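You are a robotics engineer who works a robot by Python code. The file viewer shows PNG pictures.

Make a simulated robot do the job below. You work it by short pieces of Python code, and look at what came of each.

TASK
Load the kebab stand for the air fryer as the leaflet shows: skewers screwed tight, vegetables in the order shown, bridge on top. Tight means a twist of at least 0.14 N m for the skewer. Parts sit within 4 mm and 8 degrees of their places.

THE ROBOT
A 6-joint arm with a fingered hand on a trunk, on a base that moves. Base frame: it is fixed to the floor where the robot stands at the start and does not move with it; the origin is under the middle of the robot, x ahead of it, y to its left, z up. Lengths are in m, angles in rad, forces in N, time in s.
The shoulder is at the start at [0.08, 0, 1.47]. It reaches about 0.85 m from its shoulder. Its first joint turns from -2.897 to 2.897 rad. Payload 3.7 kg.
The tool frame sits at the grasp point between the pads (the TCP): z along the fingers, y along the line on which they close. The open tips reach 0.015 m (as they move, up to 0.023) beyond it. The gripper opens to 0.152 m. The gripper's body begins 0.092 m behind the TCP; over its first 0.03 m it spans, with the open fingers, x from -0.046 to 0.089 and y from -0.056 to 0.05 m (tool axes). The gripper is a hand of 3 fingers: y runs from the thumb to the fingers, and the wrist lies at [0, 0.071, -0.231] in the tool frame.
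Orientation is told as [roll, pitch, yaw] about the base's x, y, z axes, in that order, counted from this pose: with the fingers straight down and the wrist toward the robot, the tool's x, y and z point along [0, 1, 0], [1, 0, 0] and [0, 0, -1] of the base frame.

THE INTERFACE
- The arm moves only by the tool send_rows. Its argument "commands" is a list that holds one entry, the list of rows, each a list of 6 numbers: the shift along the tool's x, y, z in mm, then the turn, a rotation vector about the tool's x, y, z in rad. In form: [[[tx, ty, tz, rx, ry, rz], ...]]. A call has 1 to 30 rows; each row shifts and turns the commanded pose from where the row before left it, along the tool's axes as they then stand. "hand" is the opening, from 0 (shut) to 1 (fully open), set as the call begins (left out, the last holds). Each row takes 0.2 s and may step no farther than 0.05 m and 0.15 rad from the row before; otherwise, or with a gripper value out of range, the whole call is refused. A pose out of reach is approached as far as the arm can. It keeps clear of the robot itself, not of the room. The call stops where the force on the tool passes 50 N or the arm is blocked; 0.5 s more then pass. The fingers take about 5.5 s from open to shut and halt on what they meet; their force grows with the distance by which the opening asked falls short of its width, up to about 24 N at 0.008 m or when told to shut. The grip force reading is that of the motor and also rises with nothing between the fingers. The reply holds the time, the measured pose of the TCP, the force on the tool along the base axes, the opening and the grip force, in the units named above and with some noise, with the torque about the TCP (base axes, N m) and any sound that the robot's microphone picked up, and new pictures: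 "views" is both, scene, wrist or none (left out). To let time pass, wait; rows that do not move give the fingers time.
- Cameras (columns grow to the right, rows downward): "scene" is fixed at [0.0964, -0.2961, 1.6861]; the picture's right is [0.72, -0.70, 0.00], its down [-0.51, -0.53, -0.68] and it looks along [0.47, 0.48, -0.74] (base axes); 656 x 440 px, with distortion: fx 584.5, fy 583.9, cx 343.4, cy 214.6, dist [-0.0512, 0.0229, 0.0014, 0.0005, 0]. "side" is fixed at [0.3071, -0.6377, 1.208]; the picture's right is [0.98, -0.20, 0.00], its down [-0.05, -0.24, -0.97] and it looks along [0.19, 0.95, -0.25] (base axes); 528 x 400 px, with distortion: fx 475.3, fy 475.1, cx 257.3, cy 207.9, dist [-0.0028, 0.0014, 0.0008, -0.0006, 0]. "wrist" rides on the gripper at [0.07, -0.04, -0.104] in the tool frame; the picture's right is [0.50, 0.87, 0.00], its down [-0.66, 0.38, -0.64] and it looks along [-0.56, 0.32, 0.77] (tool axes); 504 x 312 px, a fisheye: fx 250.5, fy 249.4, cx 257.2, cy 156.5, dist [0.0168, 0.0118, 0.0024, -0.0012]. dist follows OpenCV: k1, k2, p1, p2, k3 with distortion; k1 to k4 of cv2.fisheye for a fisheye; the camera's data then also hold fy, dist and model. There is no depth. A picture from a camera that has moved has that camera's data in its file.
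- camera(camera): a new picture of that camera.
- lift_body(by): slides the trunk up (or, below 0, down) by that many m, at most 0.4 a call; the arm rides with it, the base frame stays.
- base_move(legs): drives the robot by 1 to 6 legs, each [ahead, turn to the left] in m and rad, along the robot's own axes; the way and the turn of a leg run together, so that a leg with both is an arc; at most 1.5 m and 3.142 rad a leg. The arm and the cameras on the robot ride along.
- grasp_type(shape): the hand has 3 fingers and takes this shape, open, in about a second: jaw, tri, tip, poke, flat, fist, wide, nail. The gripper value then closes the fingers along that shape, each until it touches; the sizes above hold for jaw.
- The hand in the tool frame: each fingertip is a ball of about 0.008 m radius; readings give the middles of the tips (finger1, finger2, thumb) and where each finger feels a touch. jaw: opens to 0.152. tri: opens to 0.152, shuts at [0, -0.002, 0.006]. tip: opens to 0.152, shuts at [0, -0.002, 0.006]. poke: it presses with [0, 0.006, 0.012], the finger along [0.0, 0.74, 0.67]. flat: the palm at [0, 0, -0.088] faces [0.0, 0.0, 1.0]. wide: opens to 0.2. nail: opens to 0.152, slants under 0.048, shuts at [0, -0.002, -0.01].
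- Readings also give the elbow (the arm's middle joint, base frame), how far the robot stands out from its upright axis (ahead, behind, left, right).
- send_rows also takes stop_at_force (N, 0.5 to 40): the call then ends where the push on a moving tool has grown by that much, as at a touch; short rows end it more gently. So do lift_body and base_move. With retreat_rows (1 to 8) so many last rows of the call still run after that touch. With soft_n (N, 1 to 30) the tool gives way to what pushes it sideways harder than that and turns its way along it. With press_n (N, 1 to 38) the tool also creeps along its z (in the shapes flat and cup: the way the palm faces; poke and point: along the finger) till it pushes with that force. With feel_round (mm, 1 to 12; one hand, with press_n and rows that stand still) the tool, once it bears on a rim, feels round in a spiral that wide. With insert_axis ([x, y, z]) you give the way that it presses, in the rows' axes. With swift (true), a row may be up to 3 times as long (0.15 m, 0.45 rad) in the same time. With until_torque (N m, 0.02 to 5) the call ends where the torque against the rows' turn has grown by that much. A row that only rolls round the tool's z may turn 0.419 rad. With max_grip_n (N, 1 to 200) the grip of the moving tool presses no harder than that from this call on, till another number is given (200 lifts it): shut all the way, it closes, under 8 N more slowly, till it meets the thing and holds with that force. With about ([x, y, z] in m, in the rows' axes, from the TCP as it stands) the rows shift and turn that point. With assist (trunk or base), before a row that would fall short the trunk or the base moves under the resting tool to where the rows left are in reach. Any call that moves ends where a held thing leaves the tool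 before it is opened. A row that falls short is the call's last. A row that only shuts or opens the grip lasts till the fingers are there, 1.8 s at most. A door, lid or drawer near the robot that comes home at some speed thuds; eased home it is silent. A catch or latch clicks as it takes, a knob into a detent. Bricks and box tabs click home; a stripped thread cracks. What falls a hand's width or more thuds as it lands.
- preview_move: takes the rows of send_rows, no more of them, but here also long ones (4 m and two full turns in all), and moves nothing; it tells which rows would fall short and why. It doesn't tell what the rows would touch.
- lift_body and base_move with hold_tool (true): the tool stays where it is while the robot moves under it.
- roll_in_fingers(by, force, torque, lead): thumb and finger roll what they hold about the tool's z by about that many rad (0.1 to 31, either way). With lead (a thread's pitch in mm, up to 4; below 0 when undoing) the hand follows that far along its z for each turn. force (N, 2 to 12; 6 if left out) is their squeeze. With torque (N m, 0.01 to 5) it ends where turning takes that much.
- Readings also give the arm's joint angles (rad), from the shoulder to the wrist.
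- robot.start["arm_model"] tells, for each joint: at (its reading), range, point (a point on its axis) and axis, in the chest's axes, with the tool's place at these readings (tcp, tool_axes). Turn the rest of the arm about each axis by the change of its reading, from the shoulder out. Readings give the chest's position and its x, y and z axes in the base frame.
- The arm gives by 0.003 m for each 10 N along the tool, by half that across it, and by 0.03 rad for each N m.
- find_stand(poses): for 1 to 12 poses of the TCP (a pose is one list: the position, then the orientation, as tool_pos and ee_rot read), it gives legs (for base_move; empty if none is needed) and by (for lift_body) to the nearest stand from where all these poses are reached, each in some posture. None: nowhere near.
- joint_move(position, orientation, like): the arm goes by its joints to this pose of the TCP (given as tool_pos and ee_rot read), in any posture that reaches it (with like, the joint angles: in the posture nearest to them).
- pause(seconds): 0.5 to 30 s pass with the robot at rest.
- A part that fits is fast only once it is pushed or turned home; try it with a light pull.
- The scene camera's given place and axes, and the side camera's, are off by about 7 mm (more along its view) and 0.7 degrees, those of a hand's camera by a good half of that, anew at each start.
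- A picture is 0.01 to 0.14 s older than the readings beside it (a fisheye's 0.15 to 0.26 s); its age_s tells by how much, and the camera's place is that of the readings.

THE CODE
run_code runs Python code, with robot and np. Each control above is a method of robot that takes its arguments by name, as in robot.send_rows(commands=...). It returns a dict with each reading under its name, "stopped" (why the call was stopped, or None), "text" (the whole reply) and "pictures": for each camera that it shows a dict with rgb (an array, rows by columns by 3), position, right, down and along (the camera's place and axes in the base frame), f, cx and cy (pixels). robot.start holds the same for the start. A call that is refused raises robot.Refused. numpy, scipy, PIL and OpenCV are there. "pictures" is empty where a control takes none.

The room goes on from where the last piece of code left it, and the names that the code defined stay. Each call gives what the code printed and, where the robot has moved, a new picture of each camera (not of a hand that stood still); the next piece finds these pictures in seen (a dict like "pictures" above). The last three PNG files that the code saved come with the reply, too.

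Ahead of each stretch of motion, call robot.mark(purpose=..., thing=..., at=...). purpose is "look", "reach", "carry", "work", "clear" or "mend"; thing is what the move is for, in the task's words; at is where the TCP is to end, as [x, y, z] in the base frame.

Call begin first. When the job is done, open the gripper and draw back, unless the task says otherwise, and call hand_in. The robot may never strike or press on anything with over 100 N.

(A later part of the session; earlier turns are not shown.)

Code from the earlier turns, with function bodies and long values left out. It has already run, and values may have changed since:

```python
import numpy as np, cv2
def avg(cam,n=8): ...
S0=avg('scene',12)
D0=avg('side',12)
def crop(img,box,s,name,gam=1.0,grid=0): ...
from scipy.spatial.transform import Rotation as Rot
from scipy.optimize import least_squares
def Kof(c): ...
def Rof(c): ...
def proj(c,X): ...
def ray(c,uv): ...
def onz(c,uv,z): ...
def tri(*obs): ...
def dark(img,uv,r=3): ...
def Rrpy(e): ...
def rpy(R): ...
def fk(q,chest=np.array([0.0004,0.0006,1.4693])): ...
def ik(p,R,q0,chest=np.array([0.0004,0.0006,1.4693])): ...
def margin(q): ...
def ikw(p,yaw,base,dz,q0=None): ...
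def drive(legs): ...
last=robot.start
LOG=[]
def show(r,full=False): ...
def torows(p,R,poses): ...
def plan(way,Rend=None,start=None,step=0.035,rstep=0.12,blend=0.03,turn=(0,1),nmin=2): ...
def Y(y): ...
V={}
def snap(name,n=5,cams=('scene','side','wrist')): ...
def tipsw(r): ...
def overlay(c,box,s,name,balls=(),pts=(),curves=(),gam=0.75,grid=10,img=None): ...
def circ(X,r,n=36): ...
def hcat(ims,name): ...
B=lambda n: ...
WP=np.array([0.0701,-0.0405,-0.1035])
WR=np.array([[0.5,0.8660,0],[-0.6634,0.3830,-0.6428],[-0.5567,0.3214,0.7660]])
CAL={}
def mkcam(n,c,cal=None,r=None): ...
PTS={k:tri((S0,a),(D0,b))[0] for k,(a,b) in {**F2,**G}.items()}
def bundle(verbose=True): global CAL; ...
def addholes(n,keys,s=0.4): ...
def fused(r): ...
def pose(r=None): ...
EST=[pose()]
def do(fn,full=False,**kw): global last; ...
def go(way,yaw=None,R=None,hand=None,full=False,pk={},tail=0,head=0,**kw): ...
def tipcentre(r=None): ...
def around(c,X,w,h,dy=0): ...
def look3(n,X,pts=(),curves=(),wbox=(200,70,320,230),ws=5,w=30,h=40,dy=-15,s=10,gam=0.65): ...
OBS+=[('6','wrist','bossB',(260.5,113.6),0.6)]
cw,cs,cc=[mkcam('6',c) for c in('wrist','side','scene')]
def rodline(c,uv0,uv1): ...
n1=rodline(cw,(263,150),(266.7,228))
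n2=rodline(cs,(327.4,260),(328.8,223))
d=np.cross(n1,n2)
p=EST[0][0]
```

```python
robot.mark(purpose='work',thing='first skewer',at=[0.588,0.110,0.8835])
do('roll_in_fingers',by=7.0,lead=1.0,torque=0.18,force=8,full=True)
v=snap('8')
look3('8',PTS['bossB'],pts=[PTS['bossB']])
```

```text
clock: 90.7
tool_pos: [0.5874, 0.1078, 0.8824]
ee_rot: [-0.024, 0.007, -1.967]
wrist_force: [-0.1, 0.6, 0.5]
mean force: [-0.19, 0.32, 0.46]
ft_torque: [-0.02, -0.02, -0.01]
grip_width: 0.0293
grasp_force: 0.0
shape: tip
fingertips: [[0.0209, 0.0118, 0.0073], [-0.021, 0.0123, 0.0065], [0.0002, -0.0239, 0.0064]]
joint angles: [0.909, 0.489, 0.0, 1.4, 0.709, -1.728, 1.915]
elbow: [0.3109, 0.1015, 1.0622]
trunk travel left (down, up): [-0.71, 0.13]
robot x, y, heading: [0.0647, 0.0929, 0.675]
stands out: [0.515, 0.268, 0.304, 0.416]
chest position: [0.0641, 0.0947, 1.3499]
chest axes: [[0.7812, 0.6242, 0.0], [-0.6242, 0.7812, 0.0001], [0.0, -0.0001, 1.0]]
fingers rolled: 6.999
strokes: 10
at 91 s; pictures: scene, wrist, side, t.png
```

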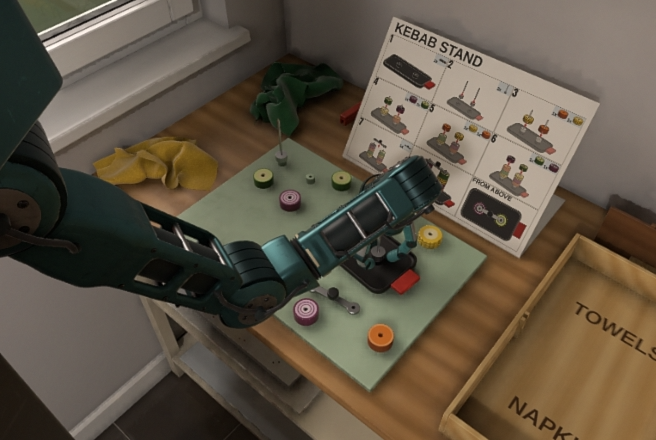

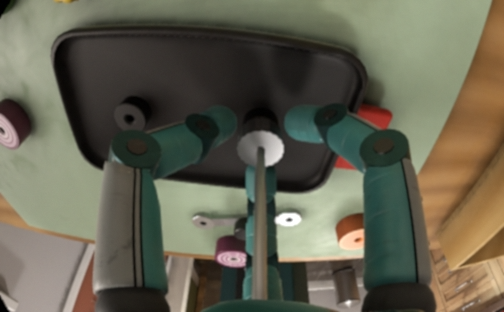

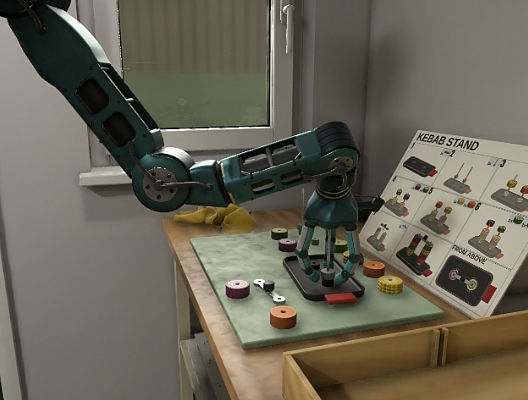

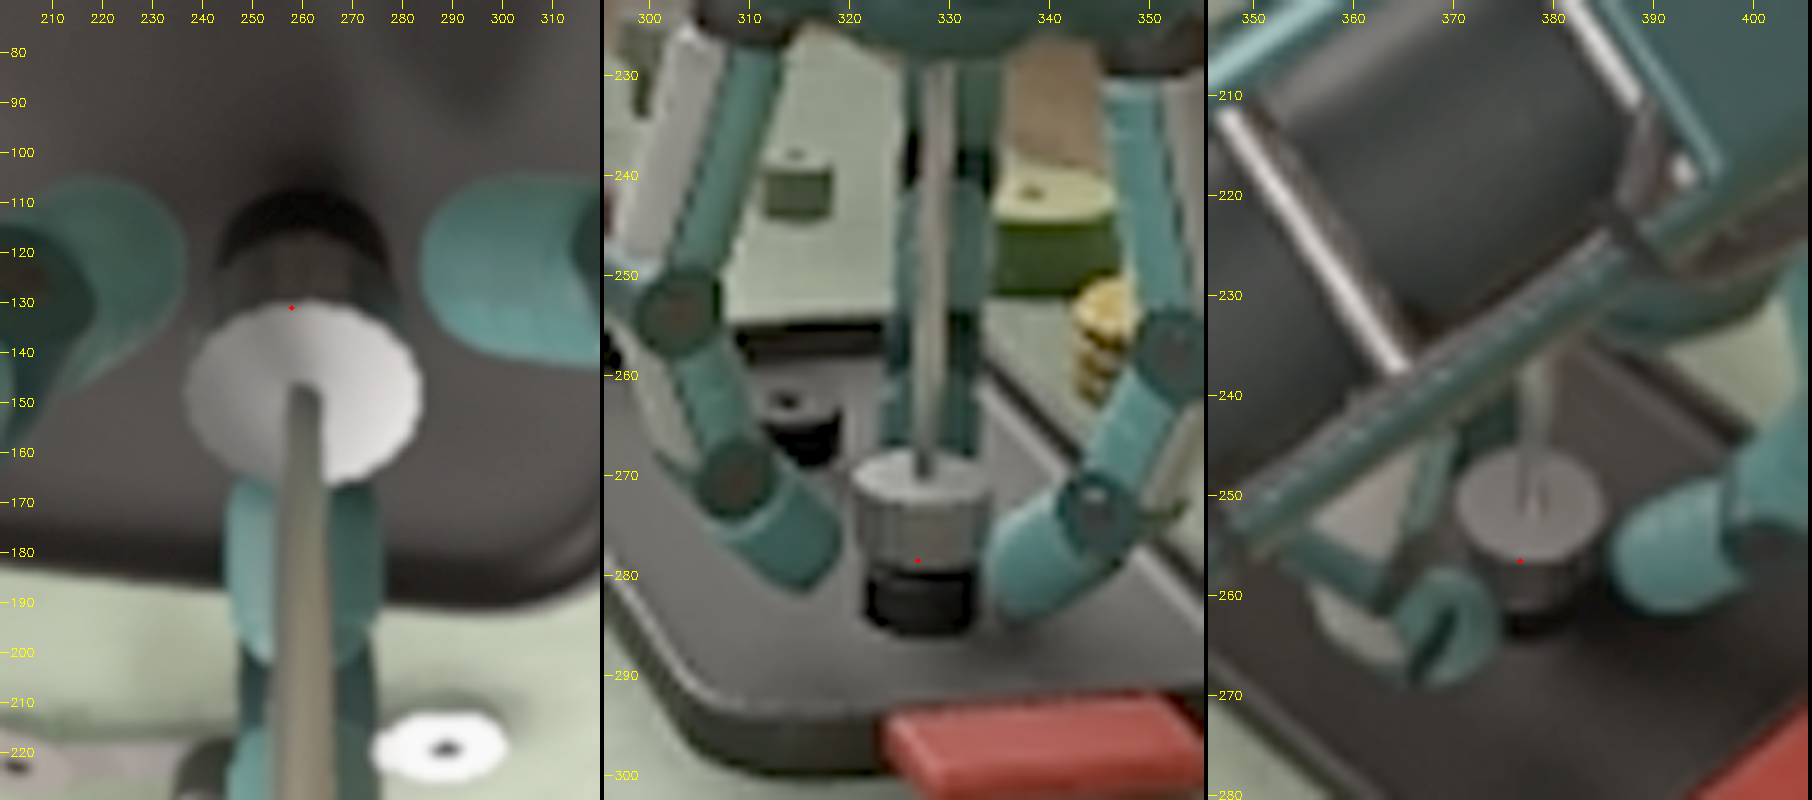

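```python
do('roll_in_fingers',by=16.0,lead=0.8,torque=0.18,force=8,full=True)
v=snap('9')
look3('9',PTS['bossB'],pts=[PTS['bossB']])
```

```text
clock: 152.5
tool_pos: [0.5883, 0.1079, 0.8817]
ee_rot: [-0.051, 0.026, -2.695]
wrist_force: [0.6, -0.5, 0.4]
mean force: [-0.57, 0.2, 0.31]
ft_torque: [0.01, -0.03, -0.02]
grip_width: 0.0296
grasp_force: 0.0
shape: tip
fingertips: [[0.0205, 0.0114, 0.0057], [-0.02, 0.0111, 0.0058], [-0.0001, -0.0234, 0.0064]]
joint angles: [0.871, 0.351, 0.0, 1.614, 0.45, -1.391, 2.566]
elbow: [0.2745, 0.1134, 1.0405]
trunk travel left (down, up): [-0.71, 0.13]
robot x, y, heading: [0.0647, 0.0929, 0.675]
stands out: [0.485, 0.268, 0.304, 0.426]
chest position: [0.064, 0.0948, 1.3499]
chest axes: [[0.7813, 0.6242, 0.0001], [-0.6242, 0.7813, 0.0], [0.0, -0.0001, 1.0]]
fingers rolled: 8.727
strokes: 11
at 153 s; pictures: scene, wrist, side, t.png
```

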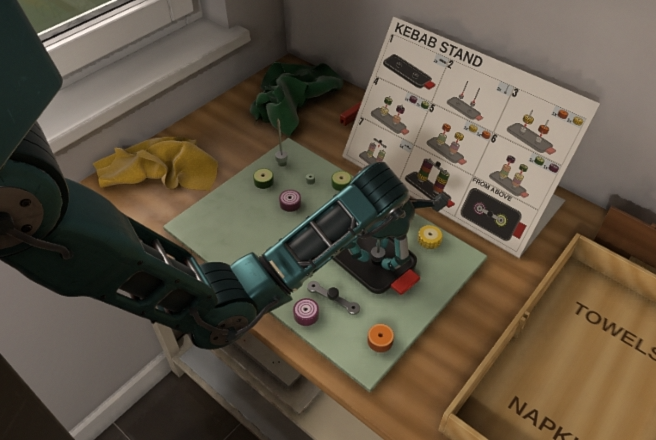

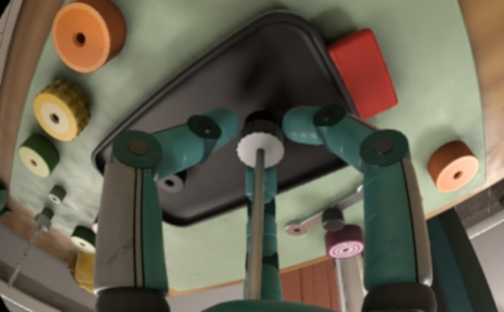

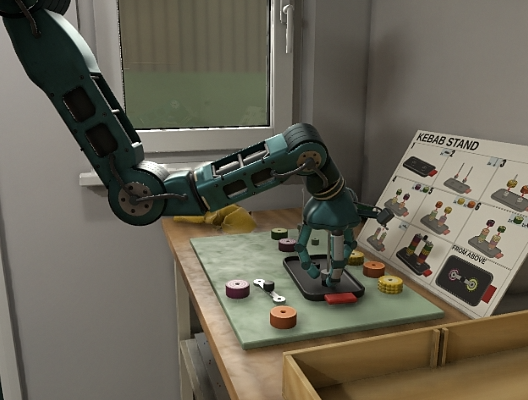

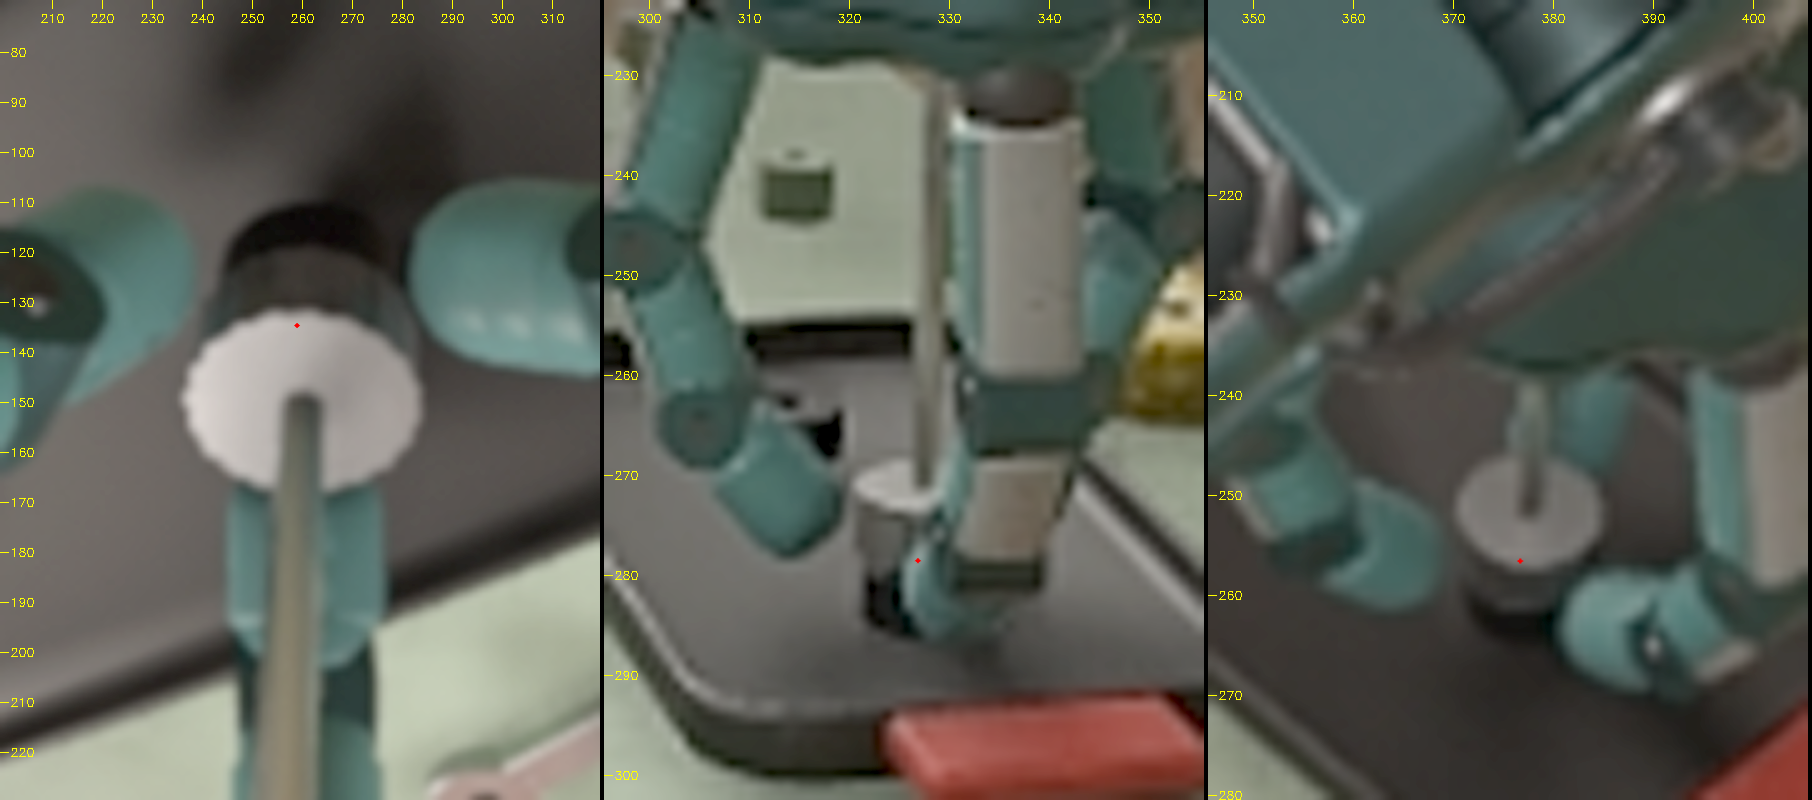

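```python
for r in [LOG[-2][2],LOG[-1][2]]:
    print({k:v for k,v in r.items() if k not in('text','pictures')})
```

```text
{'stopped': None, 'clock': 90.7, 'tool_pos': [0.5874, 0.1078, 0.8824], 'ee_rot': [-0.024, 0.007, -1.967], 'wrist_force': [-0.1, 0.6, 0.5], 'mean force': [-0.19, 0.32, 0.46], 'ft_torque': [-0.02, -0.02, -0.01], 'grip_width': 0.0293, 'grasp_force': 0.0, 'shape': 'tip', 'fingertips': [[0.0209, 0.0118, 0.0073], [-0.021, 0.0123, 0.0065], [0.0002, -0.0239, 0.0064]], 'joint angles': [0.909, 0.489, 0.0, 1.4, 0.709, -1.728, 1.915], 'elbow': [0.3109, 0.1015, 1.0622], 'trunk travel left (down, up)': [-0.71, 0.13], 'robot x, y, heading': [0.0647, 0.0929, 0.675], 'stands out': [0.515, 0.268, 0.304, 0.416], 'chest position': [0.0641, 0.0947, 1.3499], 'chest axes': [[0.7812, 0.6242, 0.0], [-0.6242, 0.7812, 0.0001], [0.0, -0.0001, 1.0]], 'fingers rolled': 6.999, 'strokes': 10}
{'stopped': None, 'clock': 152.5, 'tool_pos': [0.5883, 0.1079, 0.8817], 'ee_rot': [-0.051, 0.026, -2.695], 'wrist_force': [0.6, -0.5, 0.4], 'mean force': [-0.57, 0.2, 0.31], 'ft_torque': [0.01, -0.03, -0.02], 'grip_width': 0.0296, 'grasp_force': 0.0, 'shape': 'tip', 'fingertips': [[0.0205, 0.0114, 0.0057], [-0.02, 0.0111, 0.0058], [-0.0001, -0.0234, 0.0064]], 'joint angles': [0.871, 0.351, 0.0, 1.614, 0.45, -1.391, 2.566], 'elbow': [0.2745, 0.1134, 1.0405], 'trunk travel left (down, up)': [-0.71, 0.13], 'robot x, y, heading': [0.0647, 0.0929, 0.675], 'stands out': [0.485, 0.268, 0.304, 0.426], 'chest position': [0.064, 0.0948, 1.3499], 'chest axes': [[0.7813, 0.6242, 0.0001], [-0.6242, 0.7813, 0.0], [0.0, -0.0001, 1.0]], 'fingers rolled': 8.727, 'strokes': 11}
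at 153 s; pictures: none, as the robot has not moved
```

```python
cw,cs,cc=[mkcam('9',c) for c in('wrist','side','scene')]
X=tri((cw,(260,150)),(cs,(327.2,270.9)),(cc,(377.6,251.6))); print(X)
robot.mark(purpose='work',thing='first skewer',at=[0.5885,0.1097,0.8835])
go([[0.5883,0.1097,0.8835]],yaw=-2.65,pk=dict(step=0.002,rstep=0.03))
do('send_rows',commands=[[[0.]*6]*4],hand=0.0,max_grip_n=20,full=True)
print(tipcentre())
```

```text
(array([0.5882, 0.1087, 0.883 ]), [array([-0.22,  0.73]), array([0.15, 0.12]), array([0.02, 0.07])])
   off mm [-0.7  0.5 -0.2] [-0.005  0.001 -0.003]
t 153.6 stop None pos [0.5871, 0.1105, 0.8831] rot [0.004, -0.003, -2.653] F [-0.3, -0.1, 1.0] T [0.01, -0.01, -0.03] w 0.0296 g 0.1
   off mm [-0.2  0.1 -0.3] [-0.003 -0.    -0.002]
clock: 155.1
tool_pos: [0.5872, 0.1102, 0.8828]
ee_rot: [0.004, -0.003, -2.653]
wrist_force: [-1.2, -0.5, -0.7]
mean force: [0.06, -0.07, 0.1]
ft_torque: [0.01, -0.02, -0.03]
grip_width: 0.0204
grasp_force: 13.5
shape: tip
fingertips: [[0.0158, 0.0092, 0.006], [-0.015, 0.009, 0.0058], [-0.0002, -0.0169, 0.0057]]
touch: [[0.0112, 0.0066, 0.0063], [-0.0103, 0.0065, 0.0061], [-0.0002, -0.0123, 0.006]]
joint angles: [0.84, 0.353, 0.0, 1.63, 0.403, -1.408, 2.539]
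elbow: [0.2764, 0.1187, 1.0447]
joints allow a turn about the tool's z of: [0.349, -1.222]
trunk travel left (down, up): [-0.71, 0.13]
robot x, y, heading: [0.0647, 0.0929, 0.675]
stands out: [0.484, 0.268, 0.304, 0.417]
chest position: [0.0643, 0.0947, 1.3499]
chest axes: [[0.7812, 0.6243, -0.0001], [-0.6243, 0.7812, 0.0002], [0.0002, -0.0001, 1.0]]
(array([0.0005, 0.0007]), np.float64(0.0175649838819244), np.float64(0.005833333333333334))
at 155 s; pictures: scene, wrist, side
```

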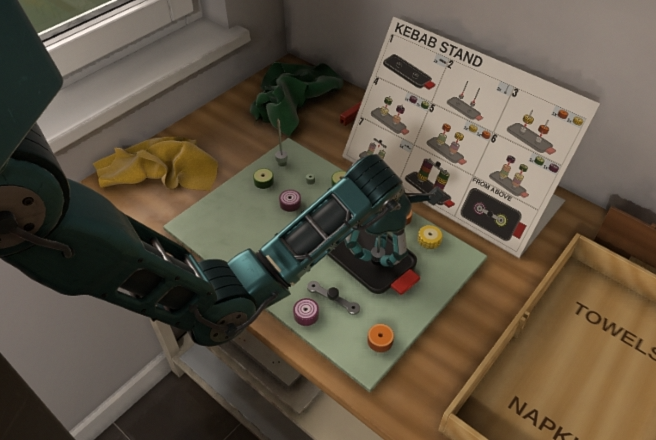

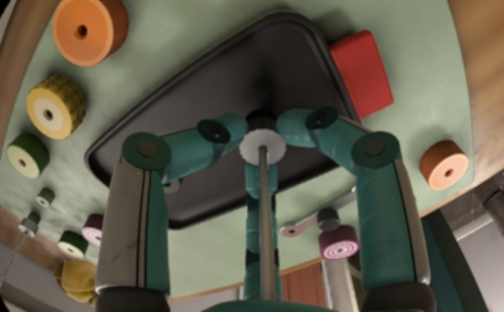

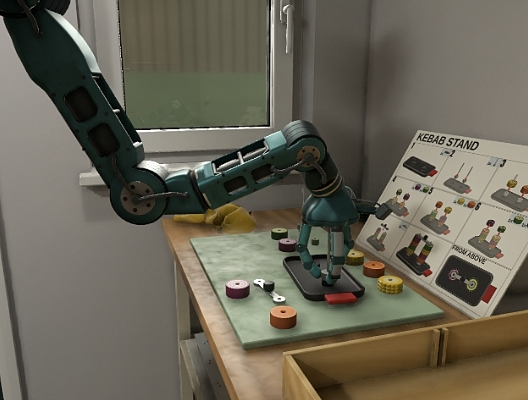

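```python
snap('10',cams=('wrist',))
do('send_rows',commands=[[[0,0,0,0,0,0.015]]*18],until_torque=0.18,full=True)
v=snap('11')
i1=crop(V['10']['wrist']['rgb'],(215,100,310,185),8,'t.png',0.8,10); i2=crop(V['11']['wrist']['rgb'],(215,100,310,185),8,'t.png',0.8,10); hcat([i1,i2],'t.png')
```

```text
clock: 159.2
tool_pos: [0.587, 0.1101, 0.8828]
ee_rot: [0.006, 0.002, -2.919]
wrist_force: [0.7, 1.0, -1.1]
ft_torque: [-0.02, 0.02, 0.01]
grip_width: 0.0205
grasp_force: 14.3
shape: tip
fingertips: [[0.0158, 0.0092, 0.006], [-0.015, 0.009, 0.0056], [-0.0002, -0.0169, 0.0057]]
touch: [[0.0123, 0.0059, 0.0064], [-0.0099, 0.0057, 0.0048], [-0.0005, -0.012, 0.0055]]
joint angles: [0.799, 0.325, 0.0, 1.67, 0.222, -1.33, 2.815]
elbow: [0.2678, 0.1265, 1.035]
joints allow a turn about the tool's z of: [0.175, -1.571]
trunk travel left (down, up): [-0.71, 0.13]
robot x, y, heading: [0.0647, 0.093, 0.675]
stands out: [0.481, 0.268, 0.304, 0.424]
chest position: [0.0644, 0.0952, 1.3499]
chest axes: [[0.7812, 0.6243, -0.0004], [-0.6243, 0.7812, -0.0001], [0.0003, 0.0003, 1.0]]
at 159 s; pictures: scene, wrist, side, t.png
```

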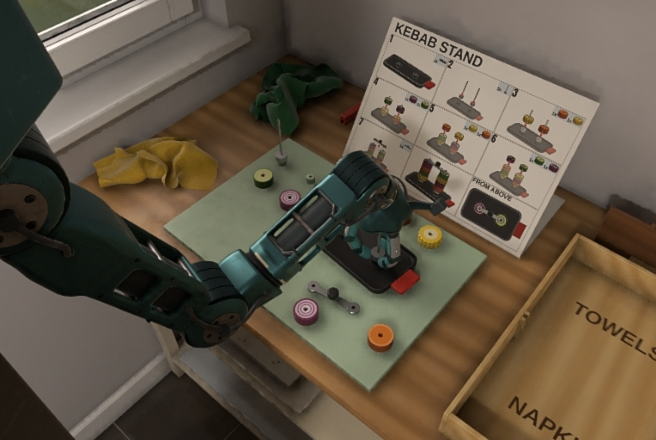

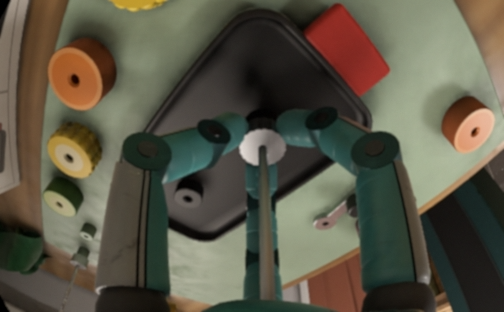

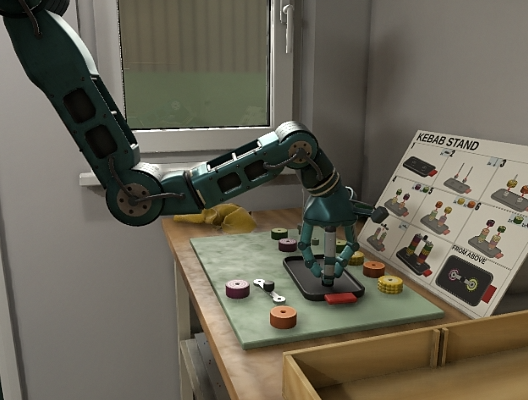

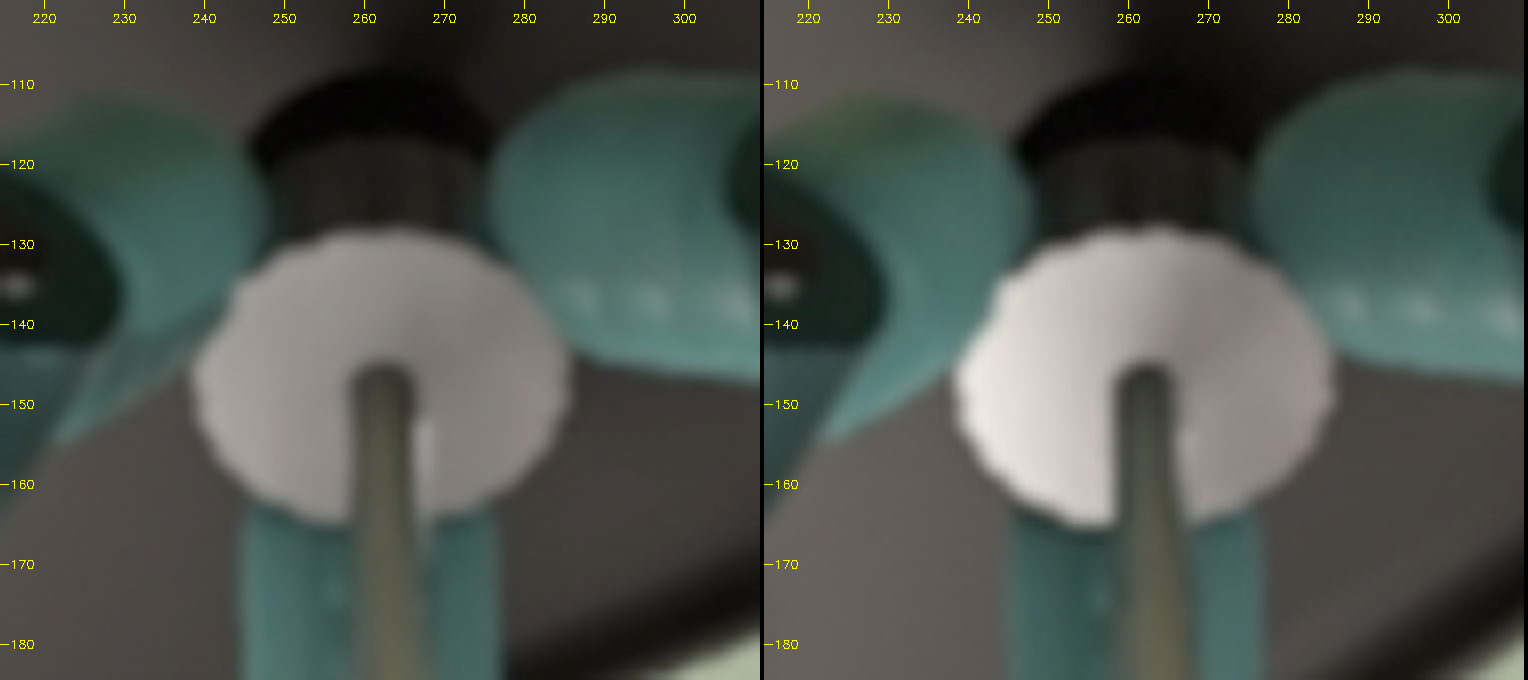

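```python
BASE=(0.0643,0.0948,0.674)
for P_ in ([0.5875,0.110,0.8825],[0.589,0.19,0.8835]):
    for y_ in (-1.2,-1.35,-1.5,-2.7,-2.8,-2.9):
        q,e=ikw(P_,y_,BASE,-0.1194); print(P_,y_,q.round(2),round(e,4))
def stroke(xy,z,y0,y1,grip=8,tq=0.1,rs=0.1,back=True):
    if back:
        go([[xy[0],xy[1],z]],yaw=y0,hand=0.205,head=2,pk=dict(rstep=0.145))
        if last['stopped']: return last
        do('send_rows',commands=[[[0.]*6]*2],hand=0.0,max_grip_n=grip)
    a=rpy(EST[0][1])[2]-y1; n=int(np.ceil(a/rs))
    return do('send_rows',commands=[[[0,0,a/n/(2*np.pi),0,0,a/n]]*n],until_torque=tq)
r=stroke((0.5875,0.1100),0.8826,-1.5,-2.9); print(r['text'])
```

```text
[0.5875, 0.11, 0.8825] -1.2 [ 0.87  0.68  0.    1.    0.65 -2.01  1.2 ] 0.0165
[0.5875, 0.11, 0.8825] -1.35 [ 0.89  0.61  0.    1.17  0.7  -2.01  1.37] 0.0024
[0.5875, 0.11, 0.8825] -1.5 [ 0.9   0.57  0.    1.25  0.72 -1.95  1.51] 0.0
[0.5875, 0.11, 0.8825] -2.7 [ 0.84  0.34  0.    1.64  0.38 -1.39  2.58] 0.0
[0.5875, 0.11, 0.8825] -2.8 [ 0.82  0.33  0.    1.66  0.31 -1.36  2.69] 0.0
[0.5875, 0.11, 0.8825] -2.9 [ 0.8   0.32  0.    1.67  0.24 -1.34  2.79] 0.0
[0.589, 0.19, 0.8835] -1.2 [ 0.72  0.61  0.    1.18  0.71 -2.    1.39] 0.0
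[0.589, 0.19, 0.8835] -1.35 [ 0.72  0.58  0.    1.24  0.72 -1.93  1.53] 0.0
[0.589, 0.19, 0.8835] -1.5 [ 0.73  0.54  0.    1.31  0.73 -1.86  1.66] 0.0
[0.589, 0.19, 0.8835] -2.7 [ 0.64  0.33  0.    1.66  0.26 -1.34  2.77] 0.0
[0.589, 0.19, 0.8835] -2.8 [ 0.62  0.33  0.    1.67  0.19 -1.32  2.87] 0.0
[0.589, 0.19, 0.8835] -2.9 [ 0.6   0.32  0.    1.67  0.11 -1.31  2.98] 0.0
   off mm [ 0.  -0.3  0.7] [ 0.005 -0.001 -0.001]
t 163.1 stop None pos [0.5868, 0.1099, 0.8831] rot [0.0, 0.005, -1.501] F [0.4, -0.8, 0.2] T [0.0, -0.02, 0.04] w 0.0304 g 0.0
   off mm [ 0.1 -0.1  0. ] [ 0.002  0.001 -0.004]
t 164.2 stop None pos [0.5871, 0.11, 0.8828] rot [0.0, 0.003, -1.505] F [1.1, 0.5, -0.2] T [-0.03, 0.0, -0.02] w 0.0206 g 5.9
t 167.4 stop None pos [0.5885, 0.1084, 0.8802] rot [-0.007, -0.002, -2.9] F [2.0, -2.8, 0.0] T [-0.04, -0.01, 0.02] w 0.0221 g 7.8
clock: 167.4
tool_pos: [0.5885, 0.1084, 0.8802]
ee_rot: [-0.007, -0.002, -2.9]
wrist_force: [2.0, -2.8, 0.0]
ft_torque: [-0.04, -0.01, 0.02]
grip_width: 0.0221
grasp_force: 7.8
shape: tip
fingertips: [[0.0157, 0.0094, 0.0062], [-0.0156, 0.0088, 0.0058], [-0.0002, -0.018, 0.0064]]
touch: [[0.011, 0.0071, 0.0064], [-0.0113, 0.006, 0.0052], [-0.0011, -0.0124, 0.0058]]
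joint angles: [0.808, 0.333, 0.0, 1.656, 0.25, -1.335, 2.793]
elbow: [0.2684, 0.1233, 1.036]
joints allow a turn about the tool's z of: [0.175, -1.396]
trunk travel left (down, up): [-0.71, 0.13]
robot x, y, heading: [0.0647, 0.0929, 0.675]
stands out: [0.482, 0.268, 0.304, 0.427]
chest position: [0.0641, 0.0939, 1.3499]
chest axes: [[0.7813, 0.6241, 0.0005], [-0.6241, 0.7813, 0.0004], [-0.0001, -0.0006, 1.0]]
at 167 s; pictures: scene, wrist, side
```

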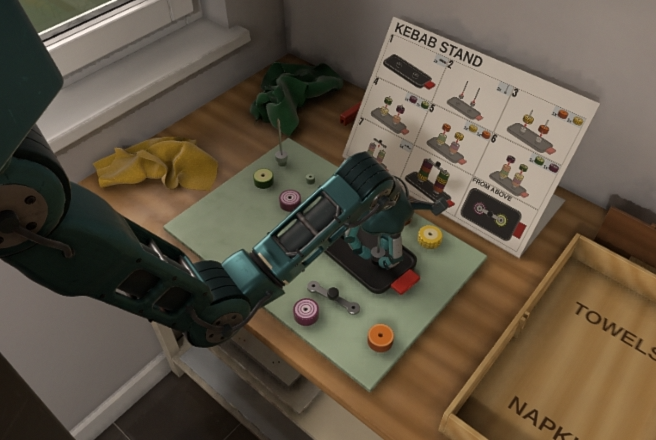

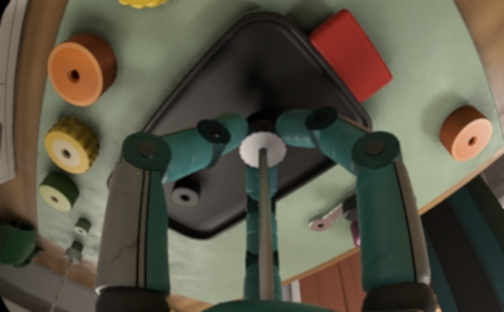

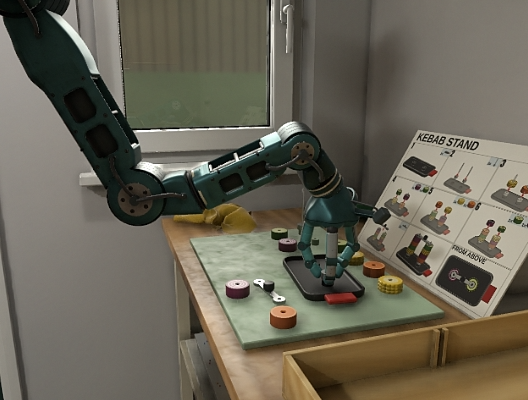

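```python
def campose(c=None):
    c=c or robot.camera(camera='wrist')['pictures']['wrist']
    R=Rof(c).T@WR; u,s,vt=np.linalg.svd(R); R=u@vt
    return c['position']-R@WP,R
p,R=campose(); print(p,rpy(R))
for n in ['4','5','6','7','8','9','10','11']:
    p,R=campose(V[n]['wrist']); print(n,p,rpy(R),pose(V[n]['last'])[0])
v=snap('12')
def shift(a,b,box):
    x0,y0,x1,y1=box; A=cv2.cvtColor(a[y0:y1,x0:x1],cv2.COLOR_RGB2GRAY).astype(np.float32); Bq=cv2.cvtColor(b[y0:y1,x0:x1],cv2.COLOR_RGB2GRAY).astype(np.float32)
    cc_,M=cv2.findTransformECC(A,Bq,np.eye(2,3,dtype=np.float32),cv2.MOTION_TRANSLATION,(3,60,1e-5),None,1); return M[:,2].round(2),round(cc_,3)
print('tab',shift(S0['rgb'],v['scene']['rgb'],(385,272,425,298)),shift(D0['rgb'],v['side']['rgb'],(300,290,365,308)))
hcat([crop(V[n]['side']['rgb'],(312,258,342,292),14,'t.png',0.6,5) for n in ['8','9','11','12']],'t.png')
```

```text
[0.5882 0.1079 0.8807] [-0.0067 -0.0014 -2.9013]
4 [0.643  0.3425 0.8796] [ 0.0036 -0.0011 -2.0977] [0.6449 0.3434 0.8793]
5 [0.6402 0.3425 0.8786] [-0.0049  0.0039 -2.0957] [0.6415 0.3428 0.8794]
6 [0.5858 0.1092 0.9007] [ 0.0003 -0.0053 -2.1036] [0.5866 0.11   0.9017]
7 [0.5879 0.1101 0.8862] [ 0.0017 -0.003  -2.1055] [0.5871 0.11   0.8862]
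8 [0.5864 0.1061 0.8823] [-0.0241  0.0036 -1.9647] [0.5876 0.1081 0.8829]
9 [0.5879 0.1067 0.8799] [-0.0495  0.0254 -2.6938] [0.5882 0.1082 0.8815]
10 [0.5875 0.1097 0.8827] [ 0.0051 -0.0034 -2.6529] [0.5879 0.11   0.8832]
11 [0.588  0.11   0.8812] [ 0.0053 -0.0009 -2.9207] [0.5876 0.11   0.8828]
tab (array([-0.05, -0.29], dtype=float32), 0.936) (array([0.08, 0.03], dtype=float32), 0.946)
at 167 s; pictures: t.png
```

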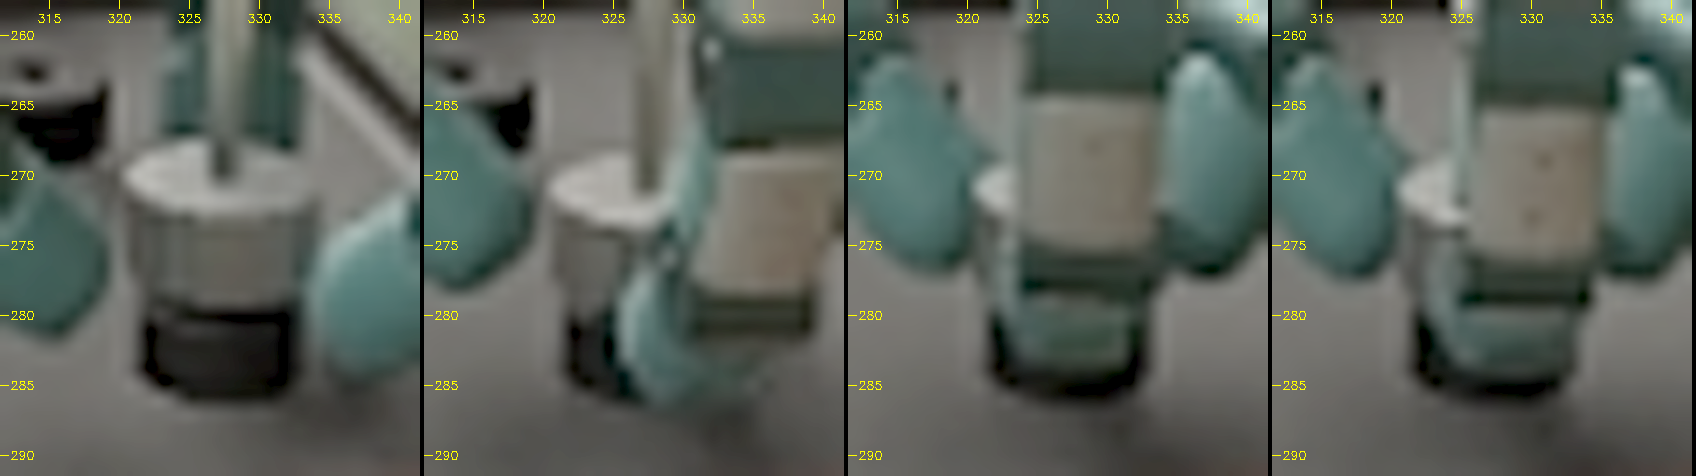

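```python
for i in range(4):
    r=stroke((0.5877,0.1098),0.8824,-1.5,-2.9)
    if r['stopped'] or 'stopped' in r['text'] or abs(r['ft_torque'][2])>0.07: break
print(r['text'])
v=snap('13')
look3('13',PTS['bossB'],pts=[PTS['bossB']])
```

```text
off mm [-1.5  0.7  1.9] [-0.005 -0.004 -0.003]
t 171.3 stop None pos [0.5861, 0.111, 0.8843] rot [0.004, -0.005, -1.504] F [-0.6, 0.7, 0.1] T [0.0, 0.02, 0.0] w 0.0328 g 0.0
   off mm [-0.8  0.5  1. ] [-0.004 -0.002 -0.005]
t 172.7 stop None pos [0.586, 0.1111, 0.8841] rot [0.003, -0.007, -1.507] F [-0.6, 0.8, -0.1] T [-0.01, -0.03, -0.02] w 0.0221 g 5.3
t 176.0 stop None pos [0.5889, 0.1115, 0.8832] rot [0.005, 0.002, -2.897] F [2.7, -0.4, 0.1] T [0.02, -0.01, 0.04] w 0.0225 g 8.1
   off mm [-1.9 -1.4  0.1] [-0.001  0.001  0.003]
t 179.9 stop None pos [0.5862, 0.1084, 0.8825] rot [-0.001, -0.002, -1.497] F [-0.8, 0.9, 0.3] T [-0.03, 0.01, 0.02] w 0.0318 g 0.1
   off mm [-1.2 -0.8 -0.1] [-0.     0.     0.001]
t 181.6 stop None pos [0.5862, 0.1084, 0.8822] rot [0.0, -0.001, -1.498] F [0.7, -0.1, 0.0] T [-0.01, -0.02, 0.01] w 0.0216 g 6.6
t 185.1 stop None pos [0.5859, 0.11, 0.8838] rot [-0.002, 0.0, -2.9] F [2.0, -0.1, -0.4] T [0.05, 0.0, 0.04] w 0.0209 g 7.7
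   off mm [ 0.4 -0.9  1.7] [-0.006 -0.001 -0.001]
t 189.2 stop None pos [0.5881, 0.1093, 0.8838] rot [0.0, -0.005, -1.502] F [-0.7, -0.7, 0.2] T [-0.02, 0.0, 0.03] w 0.0315 g 0.0
   off mm [-0.1 -0.7  0.6] [-0.004  0.003 -0.002]
t 190.4 stop None pos [0.5879, 0.109, 0.8834] rot [-0.004, -0.007, -1.503] F [0.2, -1.2, 0.7] T [0.0, 0.08, -0.05] w 0.0217 g 6.2
t 193.6 stop None pos [0.5875, 0.107, 0.8817] rot [0.003, 0.002, -2.9] F [-0.9, -4.1, 0.2] T [-0.02, 0.03, 0.03] w 0.0227 g 7.7
   off mm [0.  0.9 2.4] [ 0.     0.001 -0.001]
t 197.5 stop None pos [0.5878, 0.1103, 0.8842] rot [-0.001, 0.0, -1.501] F [0.6, 0.7, -0.4] T [0.01, 0.01, 0.01] w 0.0306 g 0.0
   off mm [0.3 0.7 1.1] [-0.001  0.002 -0.001]
t 198.8 stop None pos [0.5883, 0.1106, 0.8841] rot [-0.001, 0.0, -1.501] F [-0.6, -0.3, 0.0] T [0.01, -0.04, 0.01] w 0.0182 g 5.2
t 202.1 stop None pos [0.5879, 0.1112, 0.8831] rot [-0.004, -0.001, -2.899] F [0.1, -3.1, -0.5] T [-0.05, -0.01, 0.06] w 0.0187 g 8.2
clock: 202.1
tool_pos: [0.5879, 0.1112, 0.8831]
ee_rot: [-0.004, -0.001, -2.899]
wrist_force: [0.1, -3.1, -0.5]
ft_torque: [-0.05, -0.01, 0.06]
grip_width: 0.0187
grasp_force: 8.2
shape: tip
fingertips: [[0.0155, 0.0084, 0.0059], [-0.0179, 0.01, 0.0058], [0.0004, -0.0148, 0.0064]]
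touch: [[0.0112, 0.0077, 0.0063], [-0.0117, 0.0074, 0.0056], [0.0, -0.0087, 0.0063]]
joint angles: [0.805, 0.328, 0.0, 1.67, 0.246, -1.342, 2.794]
elbow: [0.2674, 0.1238, 1.0393]
joints allow a turn about the tool's z of: [0.175, -1.396]
trunk travel left (down, up): [-0.71, 0.13]
robot x, y, heading: [0.0647, 0.0929, 0.675]
stands out: [0.48, 0.268, 0.304, 0.425]
chest position: [0.0639, 0.0946, 1.3497]
chest axes: [[0.7812, 0.6242, 0.0001], [-0.6242, 0.7812, 0.0009], [0.0005, -0.0007, 1.0]]
at 202 s; pictures: scene, wrist, side, t.png
```

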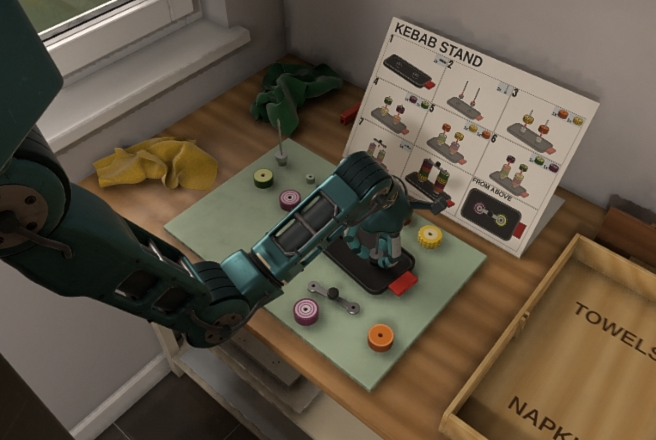

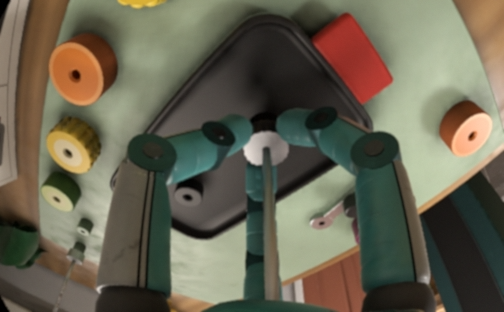

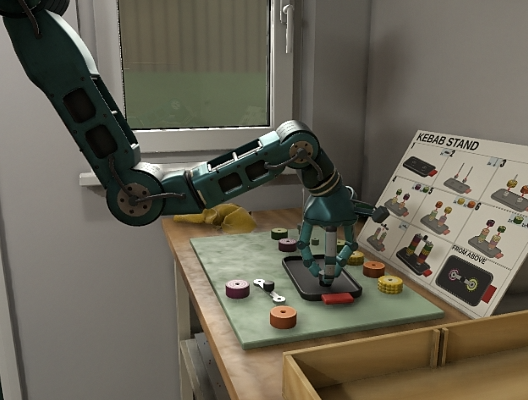

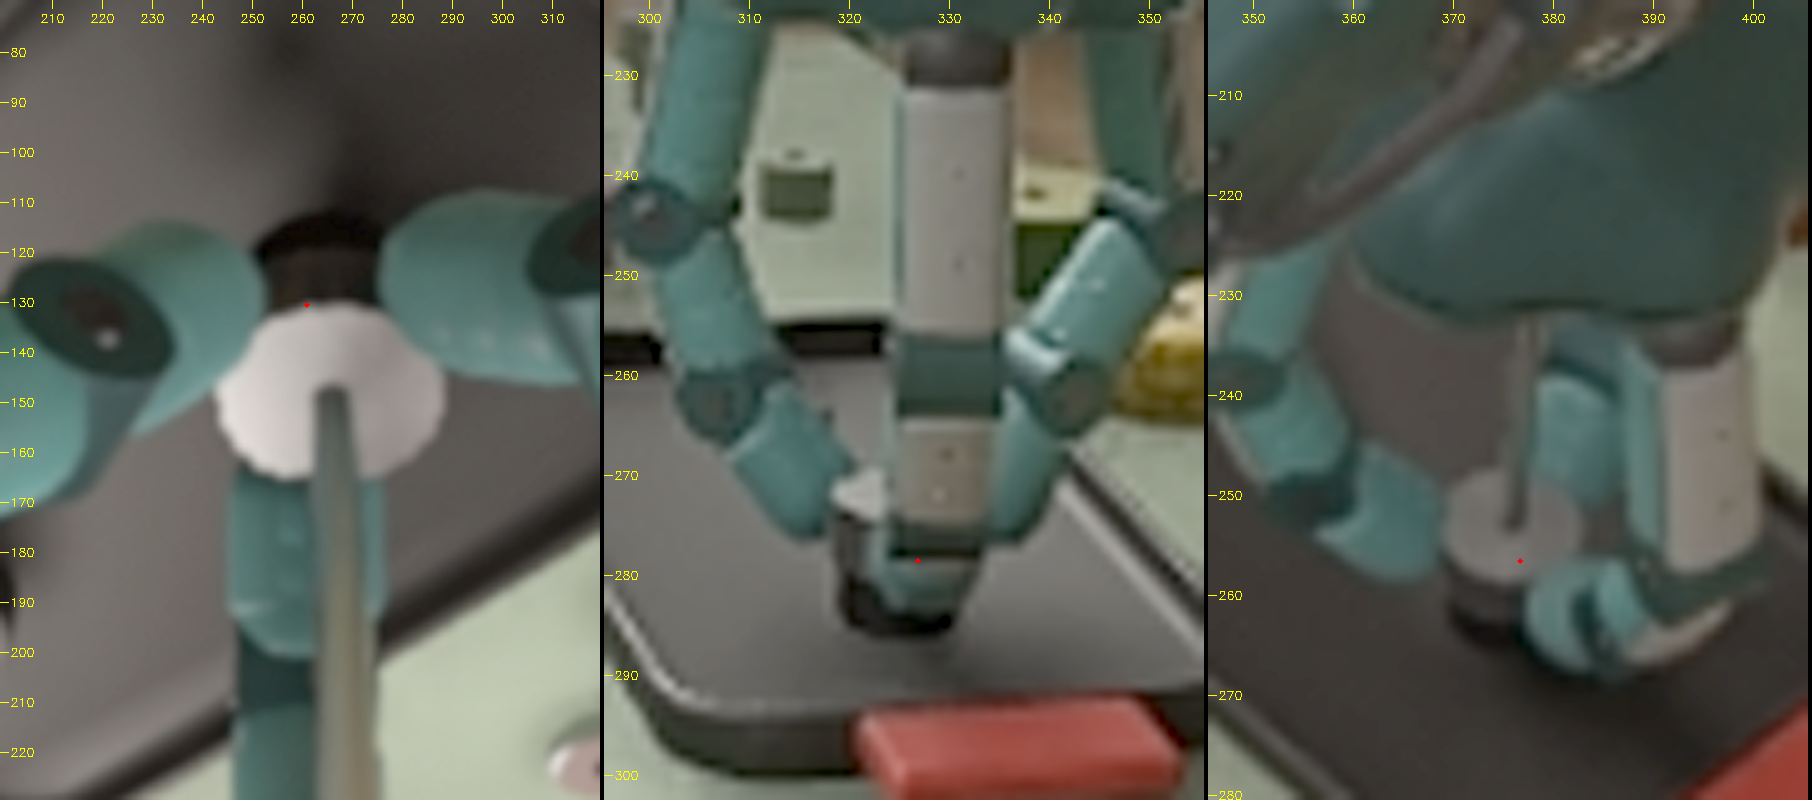

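```python
cw,cs,cc=[mkcam('13',c) for c in('wrist','side','scene')]
print(tri((cw,(265.7,148.0)),(cs,(325.0,271.7)),(cc,(375.9,252.9))))
print(tri((cs,(325.0,271.7)),(cc,(375.9,252.9))))
print(campose()[0],pose()[0],tipcentre())
def resect(n,keys,verbose=True):
    """tool pose of a view from holes of parts that have not moved"""
    c=mkcam(n,'wrist'); obs=[]
    for k in keys:
        uv=proj(c,PTS[k])[0]; rr=int(np.clip(round(0.0055*250/np.linalg.norm(PTS[k]-c['position'])),3,12))
        obs.append((k,dark(c['rgb'],uv,rr)))
    def f(x):
        cc_=mkcam(n,'wrist',{**CAL,'v'+n:x}); return np.r_[np.concatenate([(proj(cc_,PTS[k])[0]-u)/0.5 for k,u in obs]),x[:3]/0.0015,x[3:]/0.003]
    s=least_squares(f,np.zeros(6),x_scale=0.001,loss='soft_l1',f_scale=1.5); CAL['v'+n]=s.x
    if verbose: print('resect',n,s.x,(s.fun[:-6]*.5).round(1))
    return mkcam(n,'wrist')
for n in ['11','12','13']:
    c=resect(n,['car1','corn1','zuc2','car2','brA'])
    uv=proj(c,PTS['bossA'])[0]; u=dark(c['rgb'],uv,6); print(' bossA',u,onz(c,u,0.8679))
print('collar 13',onz(c,(265.7,148.0),0.8815),onz(c,(265.7,148.0),0.8825), tri((c,(265.7,148.0)),(cs,(325.0,271.7)),(cc,(375.9,252.9))))
```

```text
(array([0.5847, 0.1099, 0.8815]), [array([0.27, 0.22]), array([0.26, 0.03]), array([-0.19,  0.04])])
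(array([0.5844, 0.1095, 0.8819]), [array([ 0.16, -0.09]), array([-0.14,  0.14])])
[0.5886 0.1098 0.8834] [0.5877 0.111  0.8833] (array([-0.0015,  0.003 ]), np.float64(0.017851583147848803), np.float64(0.006033333333333332))
resect 11 [ 0.0014  0.      0.0001 -0.0015  0.0001  0.0022] [-0.   0.7  0.1 -0.1 -0.2 -0.5  0.3 -0.4 -0.1  0.1]
 bossA [187.5351 198.5137] [0.5894 0.1897 0.8679]
resect 12 [ 0.0009  0.0003  0.0009 -0.0013 -0.0005  0.0198] [-0.2  0.7  0.1 -0.1  0.  -0.5  0.3 -0.5 -0.1  0.2]
 bossA [184.6104 197.413 ] [0.5893 0.1897 0.8679]
resect 13 [ 0.0015 -0.0014  0.0007 -0.0018 -0.0005  0.0057] [-0.1  0.7  0.  -0.1 -0.  -0.5  0.3 -0.4  0.1  0. ]
 bossA [187.3936 196.9949] [0.5875 0.1901 0.8679]
collar 13 [0.586  0.1088 0.8815] [0.5866 0.1083 0.8825] (array([0.585 , 0.1098, 0.881 ]), [array([0.04, 1.53]), array([0.42, 0.25]), array([-0.05,  0.13])])
at 202 s; pictures: none, as the robot has not moved
```

```python
def do(fn,full=False,**kw):
    global last
    r=getattr(robot,fn)(**kw); LOG.append((fn,kw,r))
    if 'tool_pos' in r:
        last=r; pm,Rm=fused(r)
        if fn=='send_rows' and not any(k in kw for k in('press_n','soft_n')):
            p,R=EST[0]; ab=np.array(kw.get('about',[0,0,0.])); traj=[(p,R)]
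            for row in kw['commands'][0]:
                for j in range(10):
                    c=p+R@ab+traj[-1-j][1]@np.array(row[:3])/10000; R=R@Rot.from_rotvec(np.array(row[3:])/10).as_matrix(); p=c-R@ab; traj.append((p,R))
            if r['stopped']:
                p,R=min(traj,key=lambda t:np.linalg.norm(t[0]-pm)+0.1*Rot.from_matrix(Rm@t[1].T).magnitude())
            e=pm-p; er=Rot.from_matrix(Rm@R.T).as_rotvec(); K=0.35 if np.linalg.norm(e)<0.005 else 1
            if 'until_torque' in kw and not r['stopped']: K=0
            print('   off mm',(e*1000).round(1),er.round(3))
            EST[0]=(p+K*e,Rot.from_rotvec(K*er).as_matrix()@R)
        elif fn!='pause': EST[0]=(pm,Rm)
    show(r,full); return r
go([[0.5843,0.1100,0.8822]],yaw=-1.75,hand=0.215,head=2,pk=dict(rstep=0.145))
go([[0.5843,0.1100,0.8822]],yaw=-1.75,hand=0.0,max_grip_n=200,tail=4,full=True)
print(tipcentre())
v=snap('14')
look3('14',PTS['bossB'])
```

```text
off mm [0.3 0.1 1.8] [-0.002  0.002 -0.002]
t 205.7 stop None pos [0.584, 0.1105, 0.884] rot [-0.002, -0.001, -1.751] F [0.1, -0.4, -0.3] T [-0.01, 0.03, 0.01] w 0.0331 g 0.0
   off mm [-0.6 -0.6  0.5] [-0.002  0.005 -0.003]
clock: 207.8
tool_pos: [0.5833, 0.1093, 0.8828]
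ee_rot: [-0.004, -0.003, -1.753]
wrist_force: [-0.8, -0.4, 0.7]
mean force: [-0.33, 0.27, -0.16]
ft_torque: [-0.01, 0.03, 0.01]
grip_width: 0.0202
grasp_force: 24.0
shape: tip
fingertips: [[0.0169, 0.0093, 0.0052], [-0.0155, 0.0085, 0.0057], [-0.0003, -0.0167, 0.0047]]
touch: [[0.0109, 0.0076, 0.0061], [-0.0106, 0.0065, 0.0056], [-0.0001, -0.0105, 0.0046]]
joint angles: [0.901, 0.51, 0.0, 1.363, 0.723, -1.833, 1.738]
elbow: [0.3155, 0.1014, 1.0708]
joints allow a turn about the tool's z of: [1.222, -0.349]
trunk travel left (down, up): [-0.71, 0.13]
robot x, y, heading: [0.0647, 0.0929, 0.675]
stands out: [0.522, 0.268, 0.304, 0.42]
chest position: [0.0643, 0.0938, 1.3498]
chest axes: [[0.7812, 0.6243, 0.0], [-0.6243, 0.7812, 0.0001], [0.0001, -0.0001, 1.0]]
(array([0.0009, 0.0012]), np.float64(0.017941463139877396), np.float64(0.0052))
at 208 s; pictures: scene, wrist, side, t.png
```

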